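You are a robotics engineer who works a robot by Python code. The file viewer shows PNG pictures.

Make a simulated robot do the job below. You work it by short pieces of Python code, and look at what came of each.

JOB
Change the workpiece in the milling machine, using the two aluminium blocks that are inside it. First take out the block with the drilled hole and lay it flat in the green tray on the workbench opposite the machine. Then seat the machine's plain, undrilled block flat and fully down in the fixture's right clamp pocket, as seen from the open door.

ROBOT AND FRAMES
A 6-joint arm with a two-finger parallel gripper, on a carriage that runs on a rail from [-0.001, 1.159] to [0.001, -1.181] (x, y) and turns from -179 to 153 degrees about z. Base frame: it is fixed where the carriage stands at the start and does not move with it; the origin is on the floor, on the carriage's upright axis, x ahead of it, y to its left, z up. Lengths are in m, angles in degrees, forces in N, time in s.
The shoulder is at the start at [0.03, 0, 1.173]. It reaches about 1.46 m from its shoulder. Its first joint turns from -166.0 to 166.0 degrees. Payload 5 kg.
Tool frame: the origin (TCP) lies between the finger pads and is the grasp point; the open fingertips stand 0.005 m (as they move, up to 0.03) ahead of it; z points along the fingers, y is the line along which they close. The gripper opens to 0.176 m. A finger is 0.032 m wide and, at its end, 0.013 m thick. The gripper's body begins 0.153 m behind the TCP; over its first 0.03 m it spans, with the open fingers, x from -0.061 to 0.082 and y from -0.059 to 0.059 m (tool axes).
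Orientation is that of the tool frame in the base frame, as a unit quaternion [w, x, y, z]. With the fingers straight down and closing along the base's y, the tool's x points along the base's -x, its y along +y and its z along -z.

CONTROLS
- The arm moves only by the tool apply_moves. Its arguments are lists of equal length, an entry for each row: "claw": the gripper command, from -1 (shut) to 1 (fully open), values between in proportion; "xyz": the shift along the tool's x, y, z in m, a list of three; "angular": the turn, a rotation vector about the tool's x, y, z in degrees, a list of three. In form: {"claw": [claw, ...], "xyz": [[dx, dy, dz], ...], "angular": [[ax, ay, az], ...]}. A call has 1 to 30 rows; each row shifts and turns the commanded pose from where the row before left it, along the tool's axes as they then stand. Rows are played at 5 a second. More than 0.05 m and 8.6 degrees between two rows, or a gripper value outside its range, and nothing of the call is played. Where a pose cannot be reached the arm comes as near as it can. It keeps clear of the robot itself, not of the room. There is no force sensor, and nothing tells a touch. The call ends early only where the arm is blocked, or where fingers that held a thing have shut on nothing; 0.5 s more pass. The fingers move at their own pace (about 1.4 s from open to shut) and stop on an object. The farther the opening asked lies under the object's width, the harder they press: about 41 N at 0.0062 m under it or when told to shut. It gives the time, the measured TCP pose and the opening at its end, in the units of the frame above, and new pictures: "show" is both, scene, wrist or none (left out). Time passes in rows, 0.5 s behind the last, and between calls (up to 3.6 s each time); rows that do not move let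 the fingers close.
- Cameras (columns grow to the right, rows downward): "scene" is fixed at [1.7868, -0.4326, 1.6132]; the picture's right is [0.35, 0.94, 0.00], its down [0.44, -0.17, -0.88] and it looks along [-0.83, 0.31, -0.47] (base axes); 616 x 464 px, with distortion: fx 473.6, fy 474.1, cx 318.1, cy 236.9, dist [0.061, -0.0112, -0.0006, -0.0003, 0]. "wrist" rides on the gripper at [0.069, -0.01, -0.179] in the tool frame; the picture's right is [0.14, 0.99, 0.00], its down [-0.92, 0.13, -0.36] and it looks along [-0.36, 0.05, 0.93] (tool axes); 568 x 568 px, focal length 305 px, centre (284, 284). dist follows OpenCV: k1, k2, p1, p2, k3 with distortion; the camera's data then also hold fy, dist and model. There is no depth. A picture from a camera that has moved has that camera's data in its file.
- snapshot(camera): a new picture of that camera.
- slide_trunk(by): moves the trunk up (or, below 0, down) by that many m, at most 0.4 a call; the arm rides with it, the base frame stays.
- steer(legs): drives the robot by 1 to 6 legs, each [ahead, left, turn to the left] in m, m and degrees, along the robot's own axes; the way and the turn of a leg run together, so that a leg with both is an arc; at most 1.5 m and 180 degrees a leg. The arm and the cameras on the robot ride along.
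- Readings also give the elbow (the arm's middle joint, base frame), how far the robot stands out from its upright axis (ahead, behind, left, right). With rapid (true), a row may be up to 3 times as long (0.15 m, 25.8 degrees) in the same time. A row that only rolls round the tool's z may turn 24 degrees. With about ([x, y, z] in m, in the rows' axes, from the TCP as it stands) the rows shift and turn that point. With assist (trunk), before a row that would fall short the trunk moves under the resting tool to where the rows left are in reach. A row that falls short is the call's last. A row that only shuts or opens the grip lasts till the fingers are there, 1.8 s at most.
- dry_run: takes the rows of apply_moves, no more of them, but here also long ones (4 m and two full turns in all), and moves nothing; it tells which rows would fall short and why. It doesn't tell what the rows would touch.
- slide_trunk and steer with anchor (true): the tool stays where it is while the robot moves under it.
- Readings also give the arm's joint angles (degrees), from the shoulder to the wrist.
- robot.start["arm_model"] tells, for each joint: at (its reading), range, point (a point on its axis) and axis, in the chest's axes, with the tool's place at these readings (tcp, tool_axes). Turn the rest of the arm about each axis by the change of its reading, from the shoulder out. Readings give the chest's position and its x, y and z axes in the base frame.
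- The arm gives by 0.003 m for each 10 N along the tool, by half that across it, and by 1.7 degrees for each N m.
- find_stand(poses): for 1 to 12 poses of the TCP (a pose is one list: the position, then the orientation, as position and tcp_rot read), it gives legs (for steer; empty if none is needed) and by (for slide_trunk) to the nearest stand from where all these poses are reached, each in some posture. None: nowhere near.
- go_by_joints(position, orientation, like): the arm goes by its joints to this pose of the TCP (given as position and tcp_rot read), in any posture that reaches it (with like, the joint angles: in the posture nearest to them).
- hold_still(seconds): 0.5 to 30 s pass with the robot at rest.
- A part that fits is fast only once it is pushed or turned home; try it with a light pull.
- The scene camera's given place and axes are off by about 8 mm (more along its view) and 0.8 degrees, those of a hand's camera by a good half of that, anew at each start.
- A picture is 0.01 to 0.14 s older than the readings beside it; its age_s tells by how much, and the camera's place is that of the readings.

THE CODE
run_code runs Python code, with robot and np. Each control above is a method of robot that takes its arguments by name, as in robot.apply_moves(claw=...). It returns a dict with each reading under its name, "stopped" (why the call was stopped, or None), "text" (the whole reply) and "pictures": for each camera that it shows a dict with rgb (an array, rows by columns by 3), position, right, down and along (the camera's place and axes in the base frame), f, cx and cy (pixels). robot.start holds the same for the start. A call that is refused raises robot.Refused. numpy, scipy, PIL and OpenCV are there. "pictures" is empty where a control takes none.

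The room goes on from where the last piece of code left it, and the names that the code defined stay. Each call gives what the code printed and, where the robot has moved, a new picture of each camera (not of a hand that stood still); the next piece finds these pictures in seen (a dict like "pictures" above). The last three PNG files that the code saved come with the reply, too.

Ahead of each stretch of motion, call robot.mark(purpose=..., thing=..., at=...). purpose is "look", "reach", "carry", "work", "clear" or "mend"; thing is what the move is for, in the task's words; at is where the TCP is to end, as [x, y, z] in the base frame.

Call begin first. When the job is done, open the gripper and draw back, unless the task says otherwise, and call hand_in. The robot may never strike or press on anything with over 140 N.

Request:
begin()

```text
The code runs in /workdir/runs/start0.
clock: 0.0
position: [0.6032, -0.291, 1.3559]
tcp_rot: [0.0, 0.001, 1.0, 0.0]
opening: 0.1761
joint angles: [27.0, 12.3, 0.0, 96.5, 0.0, 71.3, -26.9]
elbow: [0.1926, -0.0821, 1.7971]
trunk travel left (down, up): [-0.14, 0.21]
robot x, y, heading: [-0.0003, -0.0015, 0.3]
stands out: [0.665, 0.247, 1.389, 1.412]
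chest position: [-0.0004, -0.0005, 1.1726]
chest axes: [[1.0, 0.0, 0.0], [0.0, 1.0, 0.0], [0.0, 0.0, 1.0]]
at 0 s; pictures: scene, wrist
```

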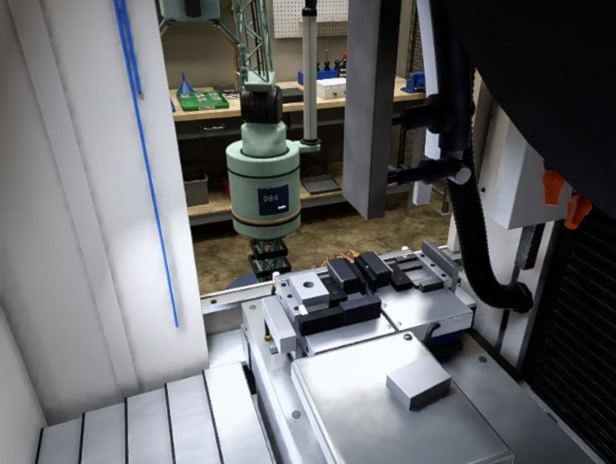

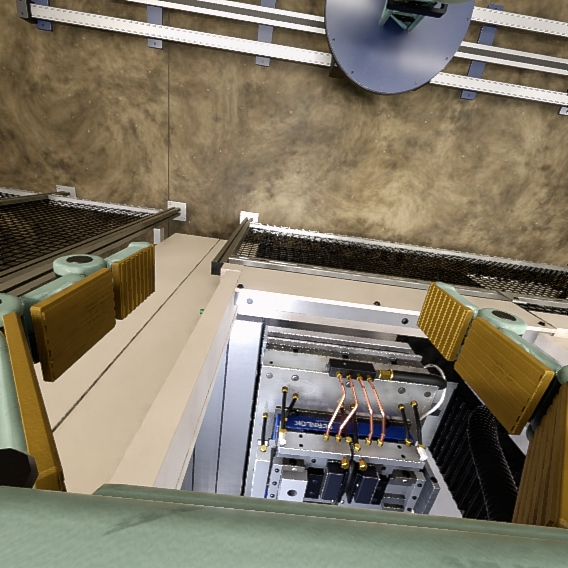

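```python
import cv2, json
from PIL import Image
s=robot.start
for k,v in s.items():
    if k!='pictures': print(k,':',v)
for c,p in s['pictures'].items():
    print(c,{k:v for k,v in p.items() if k!='rgb'})
def save(a,name,box=None,sc=3):
    if box is not None:
        a=a[box[1]:box[3],box[0]:box[2]]
    Image.fromarray(cv2.resize(np.ascontiguousarray(a),None,fx=sc,fy=sc,interpolation=cv2.INTER_CUBIC)).save(name)
S0=s['pictures']['scene'];W0=s['pictures']['wrist']
save(S0['rgb'],'a.png',(240,220,500,430),5)
save(S0['rgb'],'b.png',(150,0,450,240),4)
save(W0['rgb'],'c.png',(230,330,470,520),5)
```

```text
stopped : None
text : clock: 0.0
position: [0.6032, -0.291, 1.3559]
tcp_rot: [0.0, 0.001, 1.0, 0.0]
opening: 0.1761
joint angles: [27.0, 12.3, 0.0, 96.5, 0.0, 71.3, -26.9]
elbow: [0.1926, -0.0821, 1.7971]
trunk travel left (down, up): [-0.14, 0.21]
robot x, y, heading: [-0.0003, -0.0015, 0.3]
stands out: [0.665, 0.247, 1.389, 1.412]
chest position: [-0.0004, -0.0005, 1.1726]
chest axes: [[1.0, 0.0, 0.0], [0.0, 1.0, 0.0], [0.0, 0.0, 1.0]]
clock : 0.0
position : [0.6032, -0.291, 1.3559]
tcp_rot : [0.0, 0.001, 1.0, 0.0]
opening : 0.1761
joint angles : [27.0, 12.3, 0.0, 96.5, 0.0, 71.3, -26.9]
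elbow : [0.1926, -0.0821, 1.7971]
trunk travel left (down, up) : [-0.14, 0.21]
robot x, y, heading : [-0.0003, -0.0015, 0.3]
stands out : [0.665, 0.247, 1.389, 1.412]
chest position : [-0.0004, -0.0005, 1.1726]
chest axes : [[1.0, 0.0, 0.0], [0.0, 1.0, 0.0], [0.0, 0.0, 1.0]]
arm_model : {'at': [26.95, 12.26, 0.0, 96.48, 0.0, 71.26, -26.95], 'range': [[-164.0, 164.0], [-84.0, 118.0], [0.0, 0.0], [2.0, 147.0], [-164.0, 164.0], [-115.0, 115.0], [-172.0, 172.0]], 'point': [[0.03, 0.0, -0.178], [0.03, 0.0, 0.0], [0.0669, -0.0188, 0.1904], [0.1921, -0.0824, 0.6252], [0.3321, -0.1536, 0.6195], [0.6021, -0.2909, 0.5167], [0.6021, -0.2909, 0.4467]], 'axis': [[0.0, 0.0, -1.0], [0.4532, 0.8914, 0.0], [0.0, 0.0, 0.0], [0.4532, 0.8914, 0.0], [0.8441, -0.4292, -0.3213], [0.4532, 0.8914, 0.0], [-0.0001, 0.0, -1.0]], 'slides': [False, False, False, False, False, False, False], 'tcp': [0.6021, -0.2909, 0.1837], 'tool_axes': [[-1.0, 0.0001, 0.0001], [0.0001, 1.0, 0.0], [-0.0001, 0.0, -1.0]]}
scene {'position': array([ 1.7868, -0.4326,  1.6132]), 'right': array([0.3496, 0.9369, 0.    ]), 'down': array([ 0.4439, -0.1656, -0.8806]), 'along': array([-0.8251,  0.3078, -0.4738]), 'f': 473.6, 'cx': 318.1, 'cy': 236.9, 'fy': 474.1, 'dist': array([ 0.061 , -0.0112, -0.0006, -0.0003,  0.    ]), 'model': 'radial', 'age_s': 0.065}
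wrist {'position': array([ 0.5317, -0.301 ,  1.5354]), 'right': array([-0.1384,  0.9904,  0.0026]), 'down': array([0.9232, 0.1281, 0.3624]), 'along': array([ 0.3585,  0.0525, -0.932 ]), 'f': 305.0, 'cx': 284.0, 'cy': 284.0, 'age_s': 0.036}
at 0 s; pictures: a.png, b.png, c.png
```

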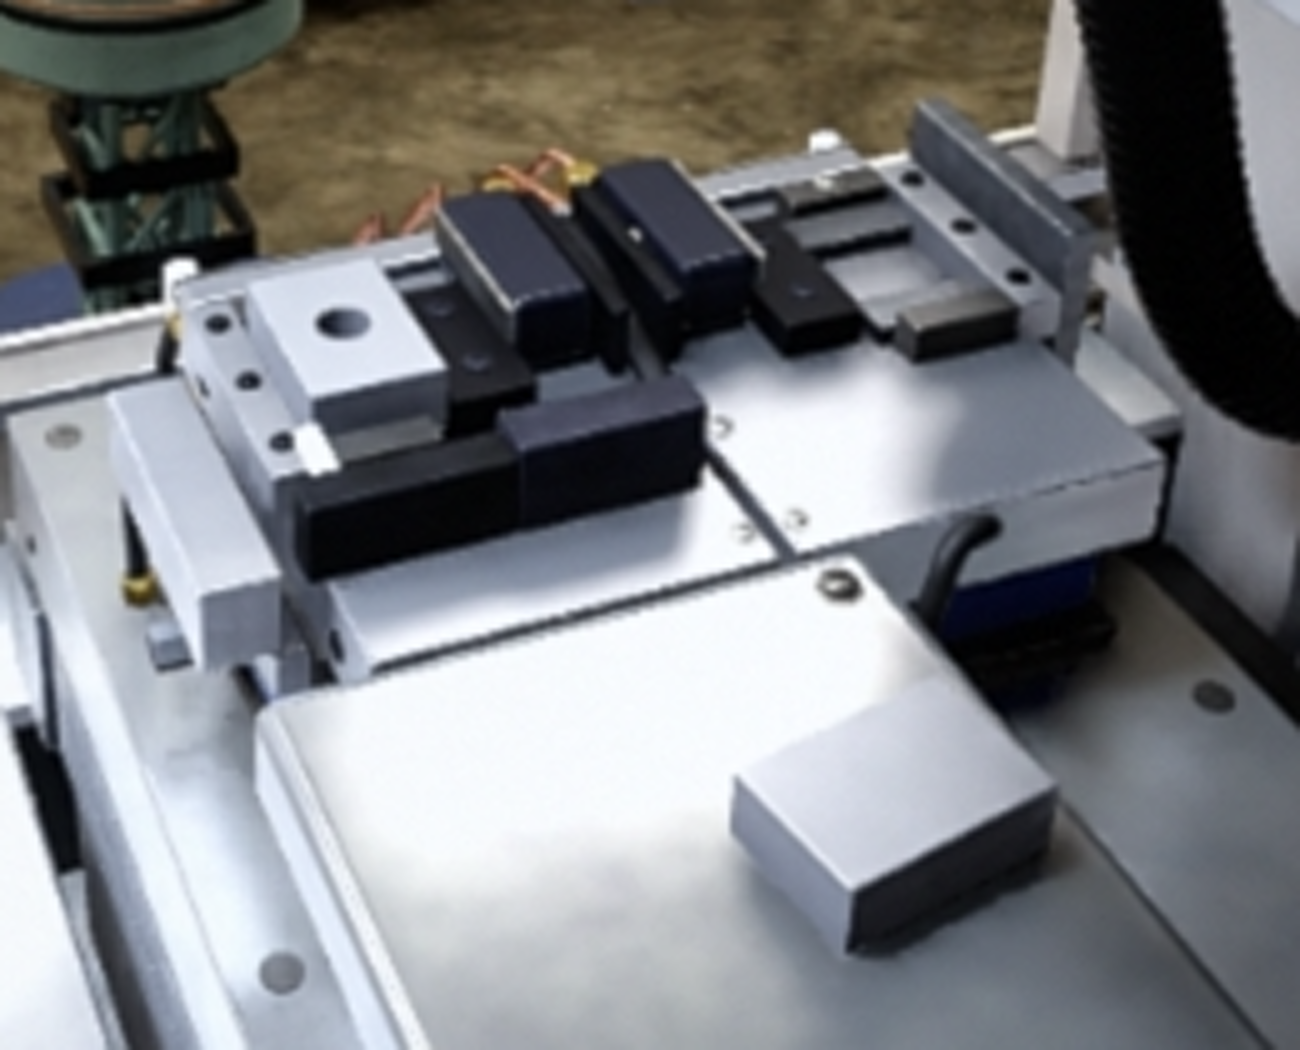

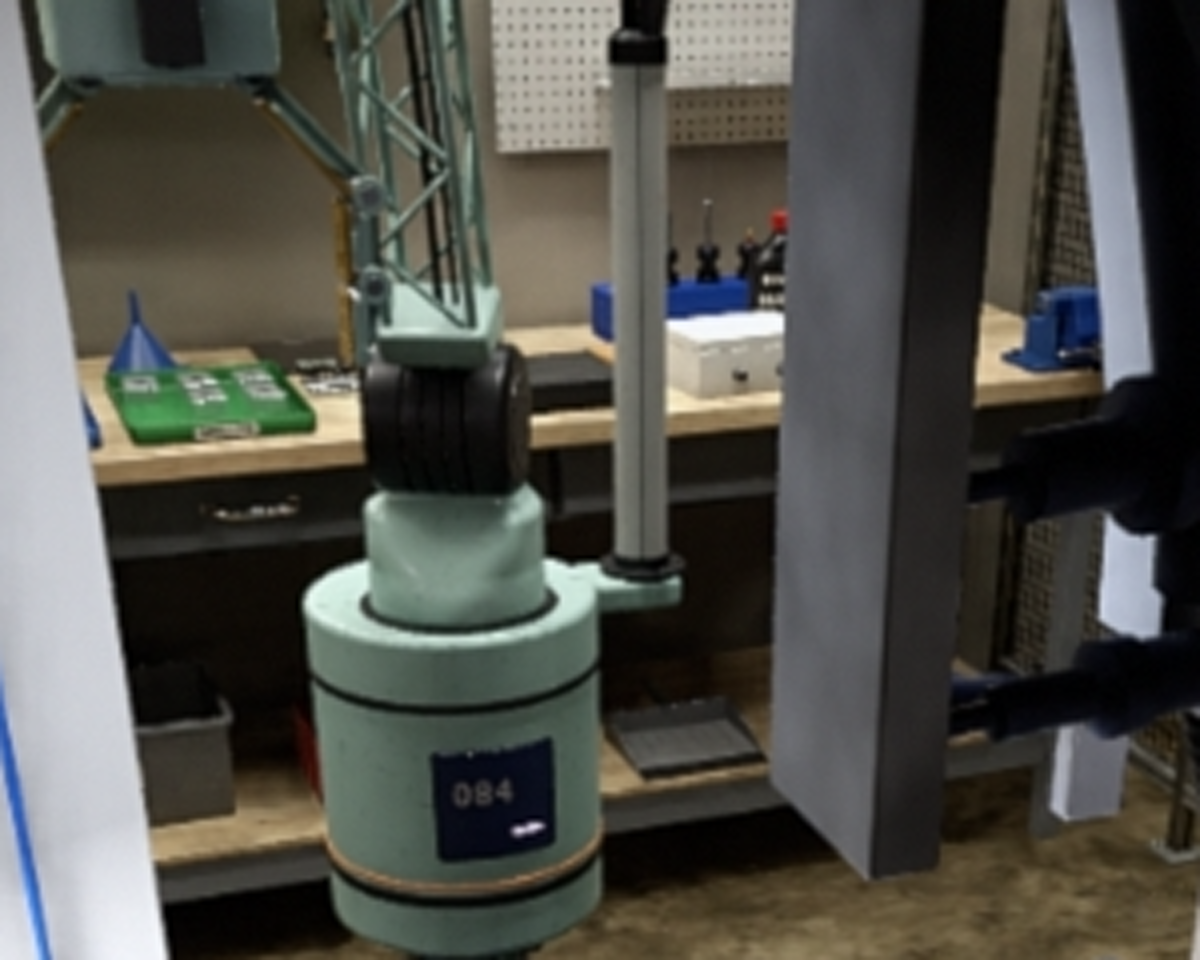

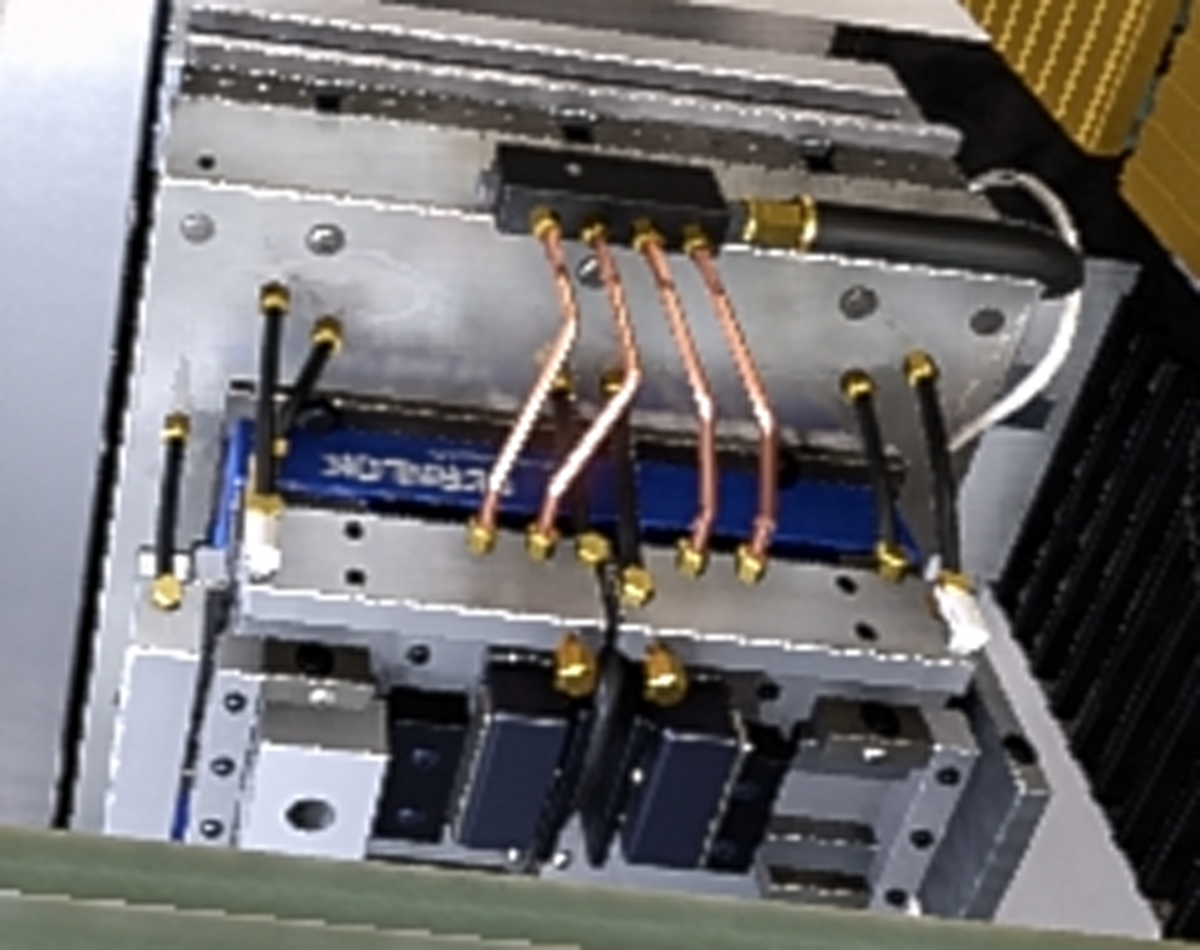

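```python
from scipy.spatial.transform import Rotation as Rot
def ray(P,u,v):
    if 'dist' in P and P['dist'] is not None:
        K=np.array([[P['f'],0,P['cx']],[0,P.get('fy',P['f']),P['cy']],[0,0,1]])
        x,y=cv2.undistortPoints(np.array([[[u,v]]],float),K,np.array(P['dist'],float))[0,0]
    else:
        x,y=(u-P['cx'])/P['f'],(v-P['cy'])/P['f']
    d=x*np.array(P['right'])+y*np.array(P['down'])+np.array(P['along'])
    return np.array(P['position']),d/np.linalg.norm(d)
def proj(P,X):
    X=np.atleast_2d(X)-np.array(P['position'])
    z=X@P['along'];x=X@P['right']/z;y=X@P['down']/z
    if 'dist' in P:
        k1,k2,p1,p2,k3=P['dist'];r2=x*x+y*y;k=1+k1*r2+k2*r2**2+k3*r2**3
        x,y=x*k+2*p1*x*y+p2*(r2+2*x*x),y*k+p1*(r2+2*y*y)+2*p2*x*y
    return np.stack([P['f']*x+P['cx'],P.get('fy',P['f'])*y+P['cy']],-1)
def tri(obs):
    A=np.zeros((3,3));b=np.zeros(3);rs=[]
    for P,u,v in obs:
        o,d=ray(P,u,v);M=np.eye(3)-np.outer(d,d);A+=M;b+=M@o;rs.append((o,M))
    X=np.linalg.solve(A,b)
    return X.round(4),[round(float(np.linalg.norm(M@(X-o))),4) for o,M in rs]
def onz(P,u,v,z):
    o,d=ray(P,u,v);return o+d*(z-o[2])/d[2]
def onx(P,u,v,x):
    o,d=ray(P,u,v);return o+d*(x-o[0])/d[0]
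np.set_printoptions(precision=4,suppress=True)
def A(u,v):return (S0,240+(u+.5)/5-.5,220+(v+.5)/5-.5)
def C(u,v):return (W0,230+(u+.5)/5-.5,330+(v+.5)/5-.5)
print('hole',tri([A(343,322),C(311,815)]))
print('blk near -y',tri([A(247,283),C(258,738)]))
print('blk near +y',tri([A(378,259),C(386,752)]))
print('bolt1',tri([A(217,323),C(235,702)]))
print('bolt2',tri([A(248,381),C(223,766)]))
print('bolt3',tri([A(282,442),C(211,828)]))
print('Lbolt1',tri([A(912,179),C(947,776)]))
print('Lbolt2',tri([A(963,226),C(921,838)]))
print('Lbolt3',tri([A(1017,276),C(896,897)]))
print('white',tri([A(180,266),C(262,562)]))
print('white2',tri([A(823,137),C(968,635)]))
save(S0['rgb'],'a.png',None,2.4)
save(W0['rgb'],'b.png',None,2.2)
```

```text
hole (array([ 1.1129, -0.2019,  1.133 ]), [0.0017, 0.0017])
blk near -y (array([ 1.0751, -0.2271,  1.1321]), [0.0024, 0.0024])
blk near +y (array([ 1.0772, -0.1769,  1.1319]), [0.0034, 0.0034])
bolt1 (array([ 1.0753, -0.2376,  1.1177]), [0.0008, 0.0008])
bolt2 (array([ 1.1129, -0.2374,  1.1164]), [0.0008, 0.0008])
bolt3 (array([ 1.1505, -0.2372,  1.1156]), [0.0012, 0.0012])
Lbolt1 (array([1.0809, 0.0519, 1.1192]), [0.0055, 0.0055])
Lbolt2 (array([1.1182, 0.0524, 1.1185]), [0.0052, 0.0052])
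Lbolt3 (array([1.1553, 0.0528, 1.1179]), [0.0049, 0.0049])
white (array([ 1.0151, -0.2353,  1.1062]), [0.0009, 0.0009])
white2 (array([1.019 , 0.047 , 1.1069]), [0.0057, 0.0057])
at 0 s; pictures: a.png, b.png
```

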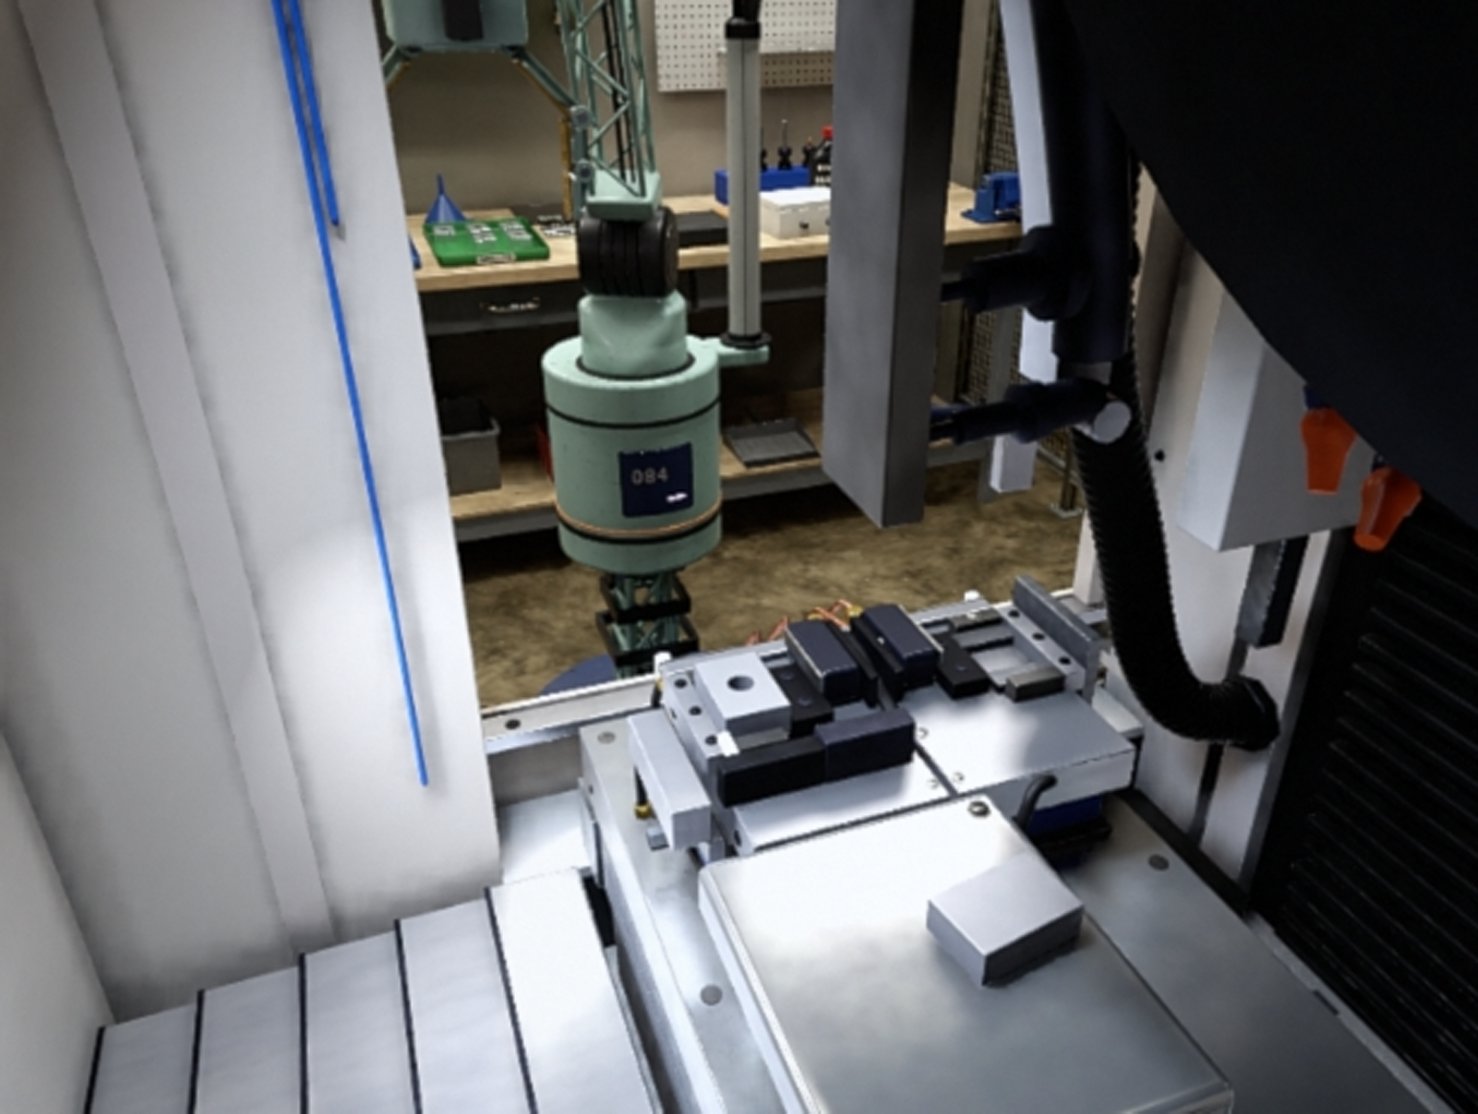

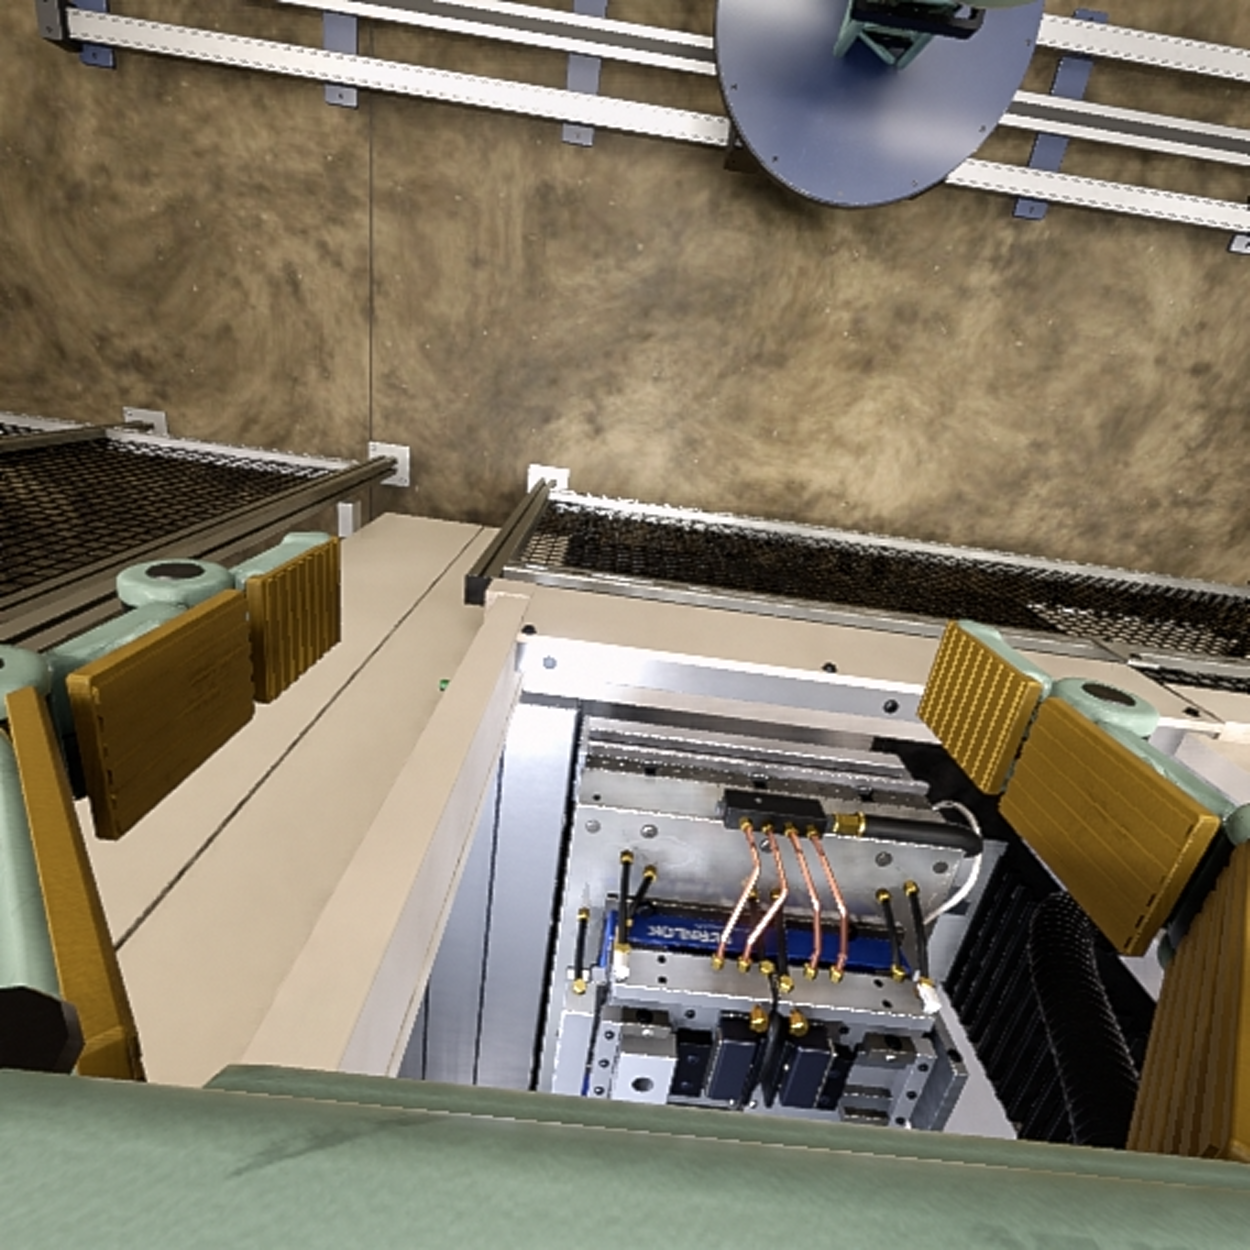

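```python
def S(u,v):return (S0,(u+.5)/2.4-.5,(v+.5)/2.4-.5)
def W(u,v):return (W0,(u+.5)/2.2-.5,(v+.5)/2.2-.5)
def az(ob):
    o,d=ray(*ob);return o[:2],d[:2]/np.linalg.norm(d[:2]),np.degrees(np.arctan2(d[1],d[0]))
def vint(a,b):
    o1,d1,_=az(a);o2,d2,_=az(b)
    t=np.linalg.solve(np.array([d1,-d2]).T,o2-o1);return o1+d1*t[0]
for p in [(368,0),(430,400),(499,860)]: print('S',az(S(*p))[2])
for p in [(520,690),(397,1070),(340,1065),(519,640),(245,1060),(487,615)]: print('W',p,az(W(*p))[2], vint(S(430,400),W(*p)))
print('sill bolt',tri([S(513,723),W(549,662)]))
print('table bolt',tri([S(606,737),W(593,826)]))
for z in (1.10,1.12,1.133,1.15):
    c=[onz(*A(*p),z) for p in [(735,775),(945,677),(1057,787),(853,892)]]
    print(z,np.array(c),[round(np.linalg.norm(c[i]-c[(i+1)%4]),4) for i in range(4)])
    o,d=ray(*A(850,951));t=np.linalg.norm(c[3][:2]-o[:2])/np.linalg.norm(d[:2]);print('  h',z-(o+d*t)[2])
c=[onz(*A(*p),1.133) for p in [(247,283),(378,259),(447,368),(312,400)]]
print(np.array(c),[round(np.linalg.norm(c[i]-c[(i+1)%4]),4) for i in range(4)])
for p in [(825,470),(884,526),(922,520)]:
    print([onx(*S(*p),x) for x in (1.1,1.2,1.3,1.4,1.5)])
print('left jamb',[onx(*S(1076,590),x) for x in (0.75,0.8,0.85)])
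for z in (0.8,0.85,0.9,0.95):
    print(z,[onz(*S(*p),z) for p in [(424,226),(525,219),(549,250),(440,258)]])
```

```text
S 176.590204648715
S 176.6152669641268
S 176.48442266111402
W (520, 690) -10.947100768980366 [ 0.9589 -0.3836]
W (397, 1070) -11.108253522497273 [ 0.9498 -0.3831]
W (340, 1065) -15.570201669131443 [ 0.7931 -0.3738]
W (519, 640) -14.2550002988129 [ 0.826  -0.3758]
W (245, 1060) -22.3737346394822 [ 0.6945 -0.368 ]
W (487, 615) -22.417528303165653 [ 0.694 -0.368]
sill bolt (array([ 0.8138, -0.3387,  0.9287]), [0.0023, 0.0023])
table bolt (array([ 0.9545, -0.2736,  0.992 ]), [0.001, 0.001])
1.1 [[ 1.3311 -0.1544  1.1   ]
 [ 1.3164 -0.0735  1.1   ]
 [ 1.3675 -0.068   1.1   ]
 [ 1.3819 -0.1444  1.1   ]] [np.float64(0.0822), np.float64(0.0514), np.float64(0.0778), np.float64(0.0518)]
  h 0.0225551194749416
1.12 [[ 1.3488 -0.1652  1.12  ]
 [ 1.3347 -0.0875  1.12  ]
 [ 1.3839 -0.0822  1.12  ]
 [ 1.3976 -0.1557  1.12  ]] [np.float64(0.079), np.float64(0.0494), np.float64(0.0747), np.float64(0.0497)]
  h 0.021676120274826793
1.133 [[ 1.3604 -0.1723  1.133 ]
 [ 1.3466 -0.0966  1.133 ]
 [ 1.3945 -0.0914  1.133 ]
 [ 1.4079 -0.163   1.133 ]] [np.float64(0.0769), np.float64(0.0481), np.float64(0.0728), np.float64(0.0484)]
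  h 0.02110477079475226
1.15 [[ 1.3755 -0.1815  1.15  ]
 [ 1.3622 -0.1085  1.15  ]
 [ 1.4084 -0.1035  1.15  ]
 [ 1.4213 -0.1725  1.15  ]] [np.float64(0.0742), np.float64(0.0464), np.float64(0.0702), np.float64(0.0467)]
  h 0.020357621474654808
[[ 1.0756 -0.2248  1.133 ]
 [ 1.0771 -0.1737  1.133 ]
 [ 1.1521 -0.1754  1.133 ]
 [ 1.1535 -0.2258  1.133 ]] [np.float64(0.0512), np.float64(0.075), np.float64(0.0504), np.float64(0.0779)]
[array([ 1.1   , -0.13  ,  1.2905]), array([ 1.2   , -0.174 ,  1.3375]), array([ 1.3   , -0.2181,  1.3845]), array([ 1.4   , -0.2622,  1.4315]), array([ 1.5   , -0.3062,  1.4785])]
[array([ 1.1   , -0.0805,  1.2376]), array([ 1.2   , -0.1317,  1.2923]), array([ 1.3  , -0.183,  1.347]), array([ 1.4   , -0.2343,  1.4016]), array([ 1.5   , -0.2855,  1.4563])]
[array([ 1.1   , -0.0486,  1.2371]), array([ 1.2   , -0.1045,  1.2919]), array([ 1.3   , -0.1604,  1.3467]), array([ 1.4   , -0.2163,  1.4014]), array([ 1.5   , -0.2723,  1.4562])]
left jamb [array([0.75  , 0.3732, 0.9093]), array([0.8   , 0.3343, 0.9433]), array([0.85  , 0.2955, 0.9772])]
0.8 [array([-2.3   , -0.1248,  0.8   ]), array([-2.3105,  0.2134,  0.8   ]), array([-1.8227,  0.2004,  0.8   ]), array([-1.8219, -0.1283,  0.8   ])]
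0.85 [array([-2.0487, -0.1437,  0.85  ]), array([-2.0586,  0.1737,  0.85  ]), array([-1.6008,  0.1614,  0.85  ]), array([-1.6001, -0.147 ,  0.85  ])]
0.9 [array([-1.7975, -0.1626,  0.9   ]), array([-1.8066,  0.1339,  0.9   ]), array([-1.3789,  0.1225,  0.9   ]), array([-1.3782, -0.1657,  0.9   ])]
0.95 [array([-1.5462, -0.1815,  0.95  ]), array([-1.5547,  0.0942,  0.95  ]), array([-1.1569,  0.0836,  0.95  ]), array([-1.1563, -0.1844,  0.95  ])]
at 0 s; pictures: none, as the robot has not moved
```

```python
ims=[robot.snapshot(camera='scene')['pictures']['scene']['rgb'].astype(float) for i in range(6)]
Sm=np.mean(ims,0)
g=(255*(Sm/255)**0.55).astype(np.uint8)
save(g,'a.png',(330,0,616,330),4)
save(g,'b.png',(160,60,350,250),6)
save(Sm.astype(np.uint8),'c.png',(160,65,250,125),14)
```

```text
at 0 s; pictures: a.png, b.png, c.png
```

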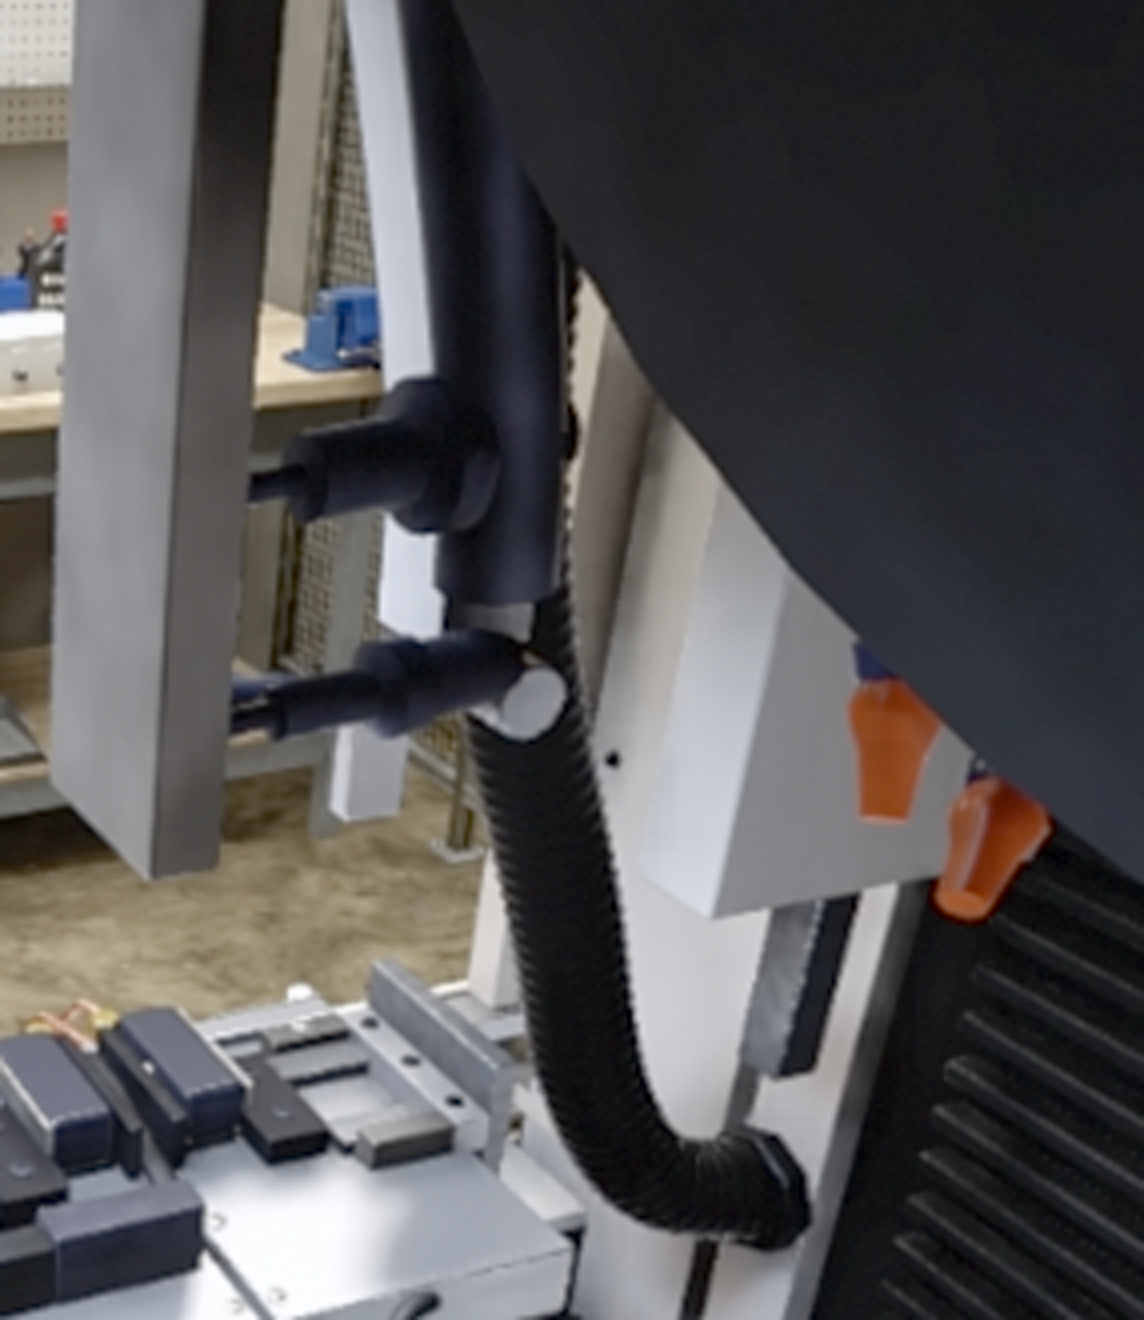

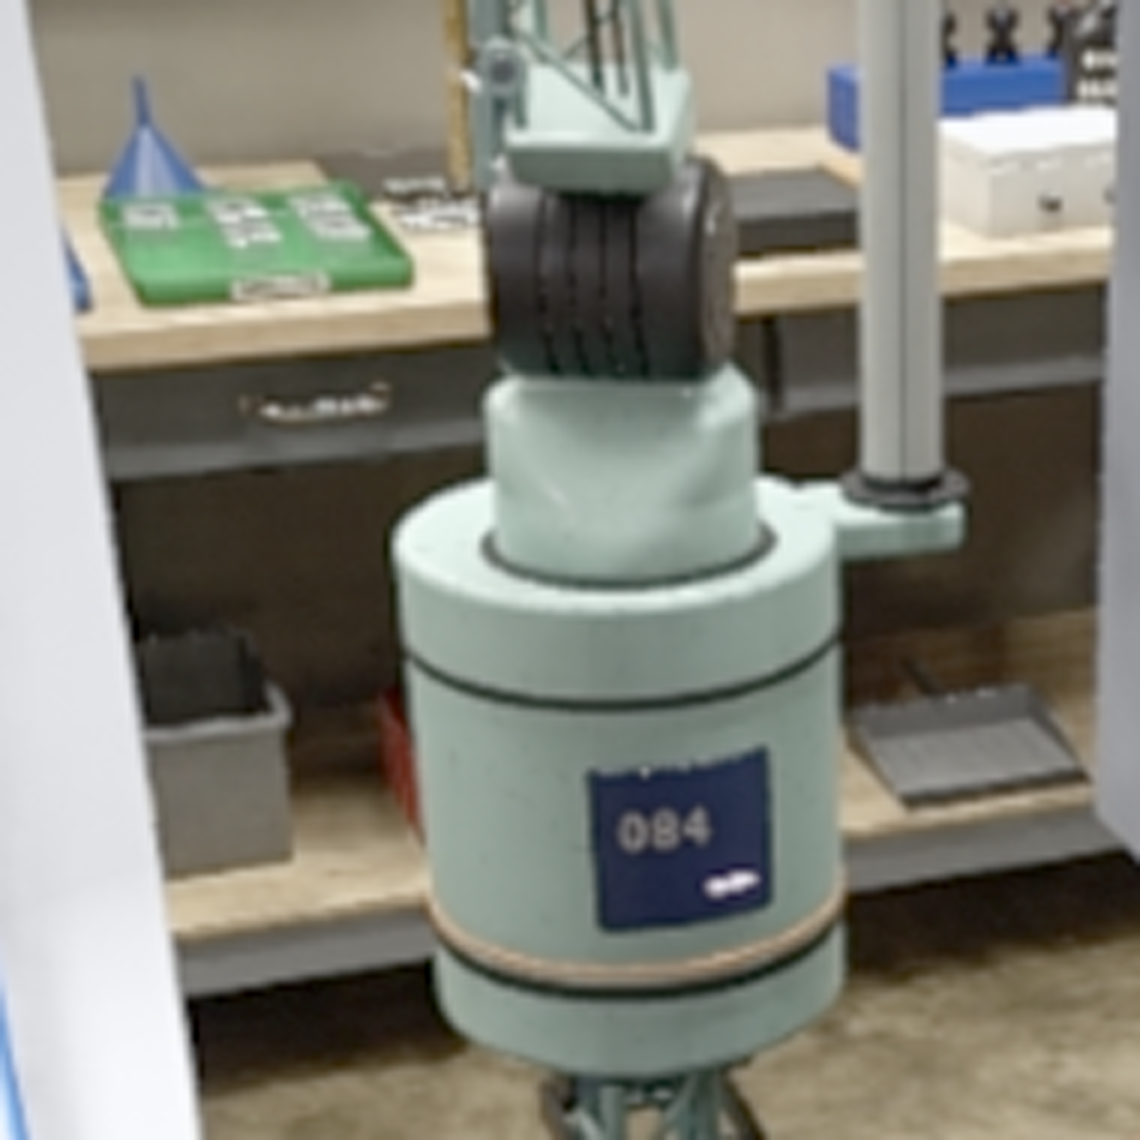

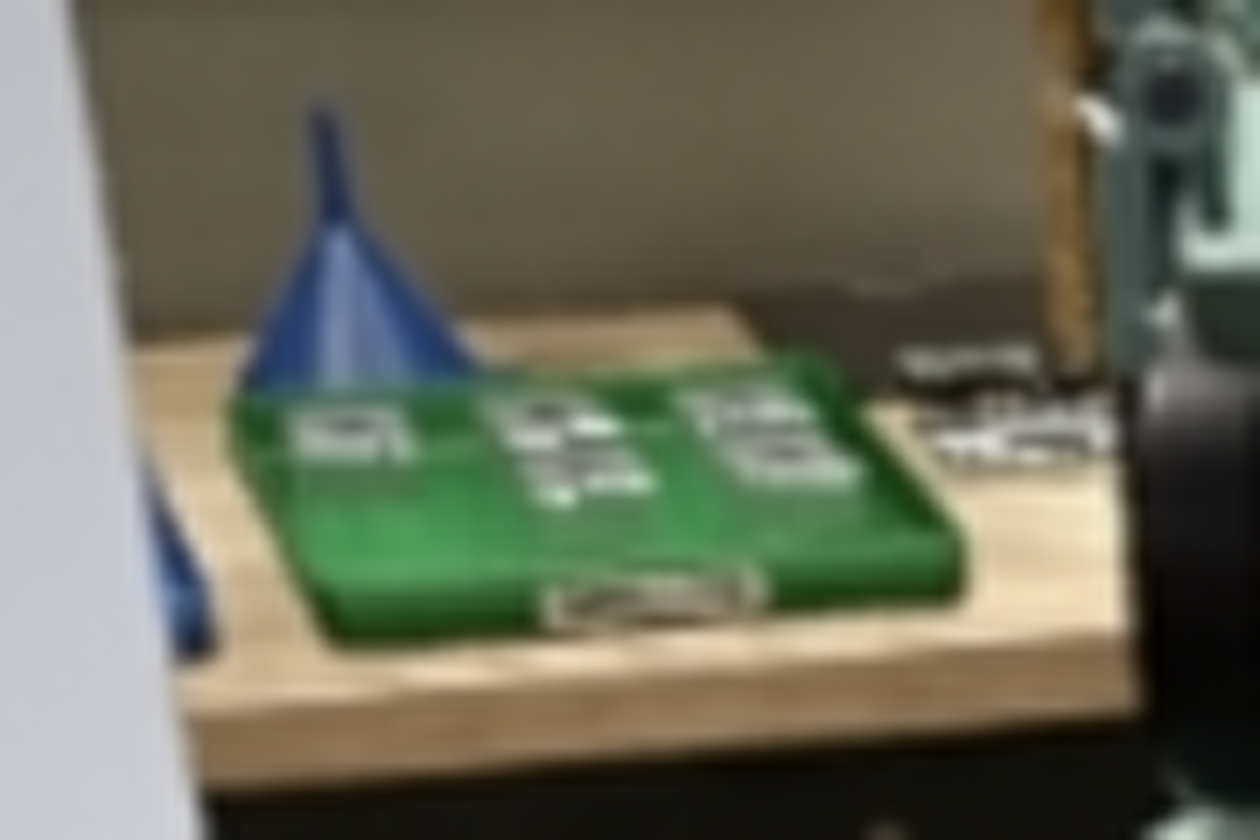

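```python
leg=onz(S0,330+325/4,838/4,0);print('leg',leg)
for x in (leg[0]+0.03,leg[0]+0.06):
    print('bench edge',onx(S0,160+600/14,65+680/14,x),onx(S0,330+330/4,378/4,x))
def T(u,v):return (S0,160+(u+.5)/14-.5,65+(v+.5)/14-.5)
for z in (0.9,0.95,1.0):
    print(z,onz(*T(340,648),z),onz(*T(965,600),z),onz(*T(600,680),z))
am=s['arm_model']
at=np.array(am['at']);pts=np.array(am['point']);axs=np.array(am['axis']);rng=np.array(am['range'])
def fk(q):
    R=np.eye(3);t=np.zeros(3);P=[]
    for i in range(7):
        P.append(R@pts[i]+t)
        if np.linalg.norm(axs[i])<.5: continue
        Ri=Rot.from_rotvec(axs[i]/np.linalg.norm(axs[i])*np.radians(q[i]-at[i])).as_matrix()
        t=R@(pts[i]-Ri@pts[i])+t;R=R@Ri
    return R@np.array(am['tcp'])+t,R@np.array(am['tool_axes']).T,np.array(P)
for e in (2,5,10,20,30):
    p,R,P=fk([0,60,0,e,0,0,0]);print(e,np.linalg.norm(P[5]-P[1]),np.linalg.norm(p-P[1]))
print(fk([0,0,0,0,0,0,0]))
def Rt(tilt,yaw=0,roll=0):
    R0=np.diag([-1.,1,-1])
    return Rot.from_euler('z',yaw,degrees=True).as_matrix()@Rot.from_euler('y',-tilt,degrees=True).as_matrix()@R0@Rot.from_euler('z',roll,degrees=True).as_matrix()
def quat(R):
    x,y,z,w=Rot.from_matrix(R).as_quat();return [float(w),float(x),float(y),float(z)]
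def toR(q): return Rot.from_quat([q[1],q[2],q[3],q[0]]).as_matrix()
print(Rt(45))
for t in (0,20,30,35,40,45,50):
    for p in ([1.113,-0.2,1.15],[1.35,-0.11,1.11]):
        r=robot.find_stand(poses=[p+quat(Rt(t))]);print(t,p,r['text'])
```

```text
leg [-1.1955  1.4785  0.    ]
bench edge [-1.1655 -0.074   0.9023] [-1.1655  1.3705  0.9104]
bench edge [-1.1355 -0.0777  0.9095] [-1.1355  1.3522  0.9176]
0.9 [-1.2807 -0.1723  0.9   ] [-1.2825  0.1036  0.9   ] [-1.1873 -0.0738  0.9   ]
0.95 [-1.0657 -0.1906  0.95  ] [-1.0673  0.066   0.95  ] [-0.9788 -0.099   0.95  ]
1.0 [-0.8506 -0.2088  1.    ] [-0.8521  0.0284  1.    ] [-0.7703 -0.1241  1.    ]
2 1.1214027970437488 1.4543498082452875
5 1.1228846467958944 1.4555550203753027
10 1.1236872464571077 1.4553714895300198
20 1.119040096538365 1.4467917031836117
30 1.1060953354927017 1.4273268611720868
(array([ 0.0299, -0.    ,  1.453 ]), array([[ 1.    , -0.0001,  0.0001],
       [ 0.0001,  1.    , -0.    ],
       [-0.0001,  0.    ,  1.    ]]), array([[ 0.03  ,  0.    , -0.178 ],
       [ 0.03  ,  0.    , -0.    ],
       [ 0.03  , -0.    ,  0.1949],
       [ 0.0749,  0.    ,  0.6496],
       [ 0.0299, -0.    ,  0.8001],
       [ 0.0299, -0.    ,  1.12  ],
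       [ 0.0299, -0.    ,  1.19  ]]))
[[-0.7071  0.      0.7071]
 [ 0.      1.      0.    ]
 [-0.7071  0.     -0.7071]]
0 [1.113, -0.2, 1.15] legs: None
by: None
0 [1.35, -0.11, 1.11] legs: None
by: None
20 [1.113, -0.2, 1.15] legs: []
by: 0.2
20 [1.35, -0.11, 1.11] legs: None
by: None
30 [1.113, -0.2, 1.15] legs: []
by: 0.2
30 [1.35, -0.11, 1.11] legs: None
by: None
35 [1.113, -0.2, 1.15] legs: []
by: 0.2
35 [1.35, -0.11, 1.11] legs: None
by: None
40 [1.113, -0.2, 1.15] legs: []
by: 0.1
40 [1.35, -0.11, 1.11] legs: None
by: None
45 [1.113, -0.2, 1.15] legs: []
by: 0.0
45 [1.35, -0.11, 1.11] legs: None
by: None
50 [1.113, -0.2, 1.15] legs: []
by: 0.0
50 [1.35, -0.11, 1.11] legs: [[0.0, -0.0745, 0.0]]
by: 0.1
at 0 s; pictures: scene, wrist
```

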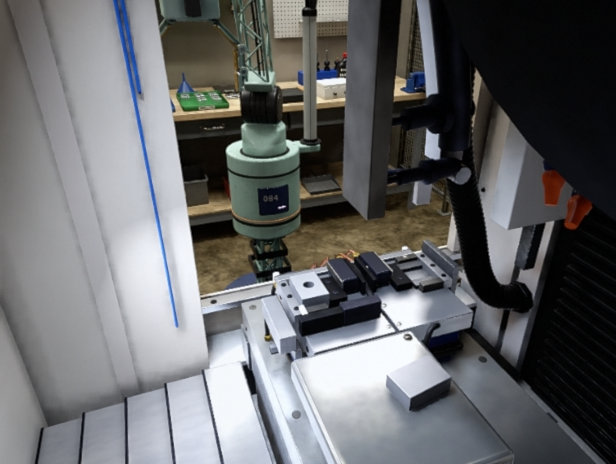

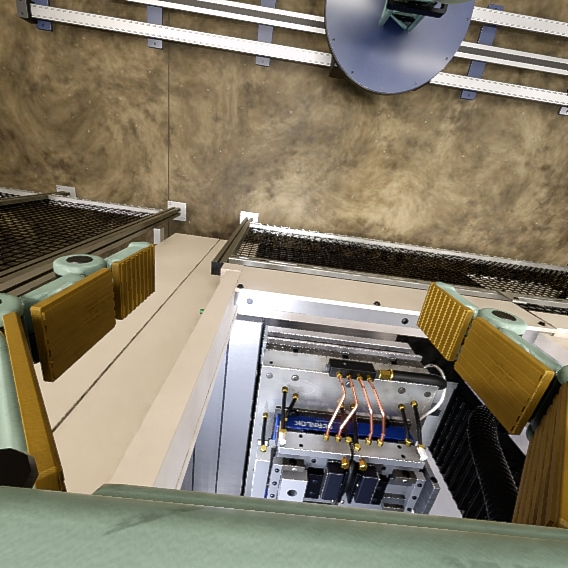

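```python
from scipy.interpolate import CubicSpline, PchipInterpolator
from scipy.spatial.transform import RotationSpline, Slerp
from scipy.optimize import least_squares
cur={'p':np.array(s['position']),'R':toR(s['tcp_rot']),'o':0.176,'r':s}
def claw(o): return float(np.clip(o/0.088-1,-1,1))
def plan(wps,v=0.04,w=7.0,nmin=3):
    # wps: (p,R,opening); smooth path, eased at both ends
    Ps=[cur['p']]+[np.array(x[0],float) for x in wps];Rs=[cur['R']]+[x[1] for x in wps];Os=[cur['o']]+[x[2] for x in wps]
    d=[max(np.linalg.norm(Ps[i+1]-Ps[i])/v,np.degrees(Rot.from_matrix(Rs[i].T@Rs[i+1]).magnitude())/w,1e-3) for i in range(len(wps))]
    t=np.r_[0,np.cumsum(d)]
    fp=PchipInterpolator(t,np.array(Ps));fr=Slerp(t,Rot.from_matrix(np.array(Rs)))
    n=max(nmin,int(np.ceil(t[-1]))+1)
    while True:
        wt=np.minimum(1,np.minimum(np.arange(n)+.7,n-np.arange(n)-.3)/2.5)
        ts=np.clip(np.cumsum(wt)/wt.sum()*t[-1],0,t[-1])
        p,R=cur['p'],cur['R'];rows={'claw':[],'xyz':[],'angular':[]};poses=[]
        for tt in ts:
            p2=fp(tt);R2=fr(tt).as_matrix()
            rows['xyz'].append((R.T@(p2-p)).tolist());rows['angular'].append(Rot.from_matrix(R.T@R2).as_rotvec(degrees=True).tolist());rows['claw'].append(claw(np.interp(tt,t,Os)))
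            p,R=p2,R2;poses.append((p,R))
        if np.linalg.norm(rows['xyz'],axis=1).max()<0.049 and np.linalg.norm(rows['angular'],axis=1).max()<8.5: break
        n+=1
    return rows,poses,Os[-1]
def go(wps,v=0.04,w=7.0,nmin=3,dry=False,**kw):
    rows,poses,o=plan(wps,v,w,nmin)
    if dry:
        print(len(poses),'rows',robot.dry_run(**rows)['text']);return poses
    r=robot.apply_moves(**rows,**kw)
    cur.update(p=poses[-1][0],R=poses[-1][1],o=o,r=r)
    print(r['text']);print('stopped',r['stopped'],'err mm',(np.array(r['position'])-cur['p'])*1000,'deg',Rot.from_matrix(toR(r['tcp_rot'])@cur['R'].T).as_rotvec(degrees=True))
    return r
def snap(cam,n=4):
    ps=[robot.snapshot(camera=cam)['pictures'][cam] for i in range(n)]
    P=dict(ps[-1]);P['rgb']=np.mean([p['rgb'] for p in ps],0).round().astype(np.uint8);return P
S0=dict(S0);S0['rgb']=Sm.round().astype(np.uint8)
W0=snap('wrist')
wp=[([0.655,-0.225,1.32],Rt(24),0.176),([0.78,-0.2,1.28],Rt(48),0.176)]
go(wp,dry=True)
robot.mark(purpose='reach',thing='block with the drilled hole',at=[1.10,-0.2,1.15])
go(wp)
W1=snap('wrist');S1=snap('scene');r1=cur['r']
save(W1['rgb'],'a.png',None,2.2)
```

```text
8 rows every row is in reach
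clock: 2.5
position: [0.7779, -0.1988, 1.2795]
tcp_rot: [0.405, -0.002, 0.914, 0.001]
opening: 0.1761
joint angles: [21.7, 11.4, 0.0, 123.0, 90.2, 15.9, -105.3]
elbow: [0.1907, -0.0643, 1.8014]
joints allow a turn about the tool's z of: [280.0, -70.0]
trunk travel left (down, up): [-0.14, 0.21]
robot x, y, heading: [-0.0003, -0.0015, 0.3]
stands out: [0.792, 0.247, 1.389, 1.412]
chest position: [-0.0007, -0.0004, 1.1726]
chest axes: [[1.0, 0.0, 0.0003], [0.0, 1.0, 0.0], [-0.0003, 0.0, 1.0]]
stopped None err mm [-2.1  1.2 -0.5] deg [0.0115 0.203  0.2561]
at 3 s; pictures: scene, wrist, a.png
```

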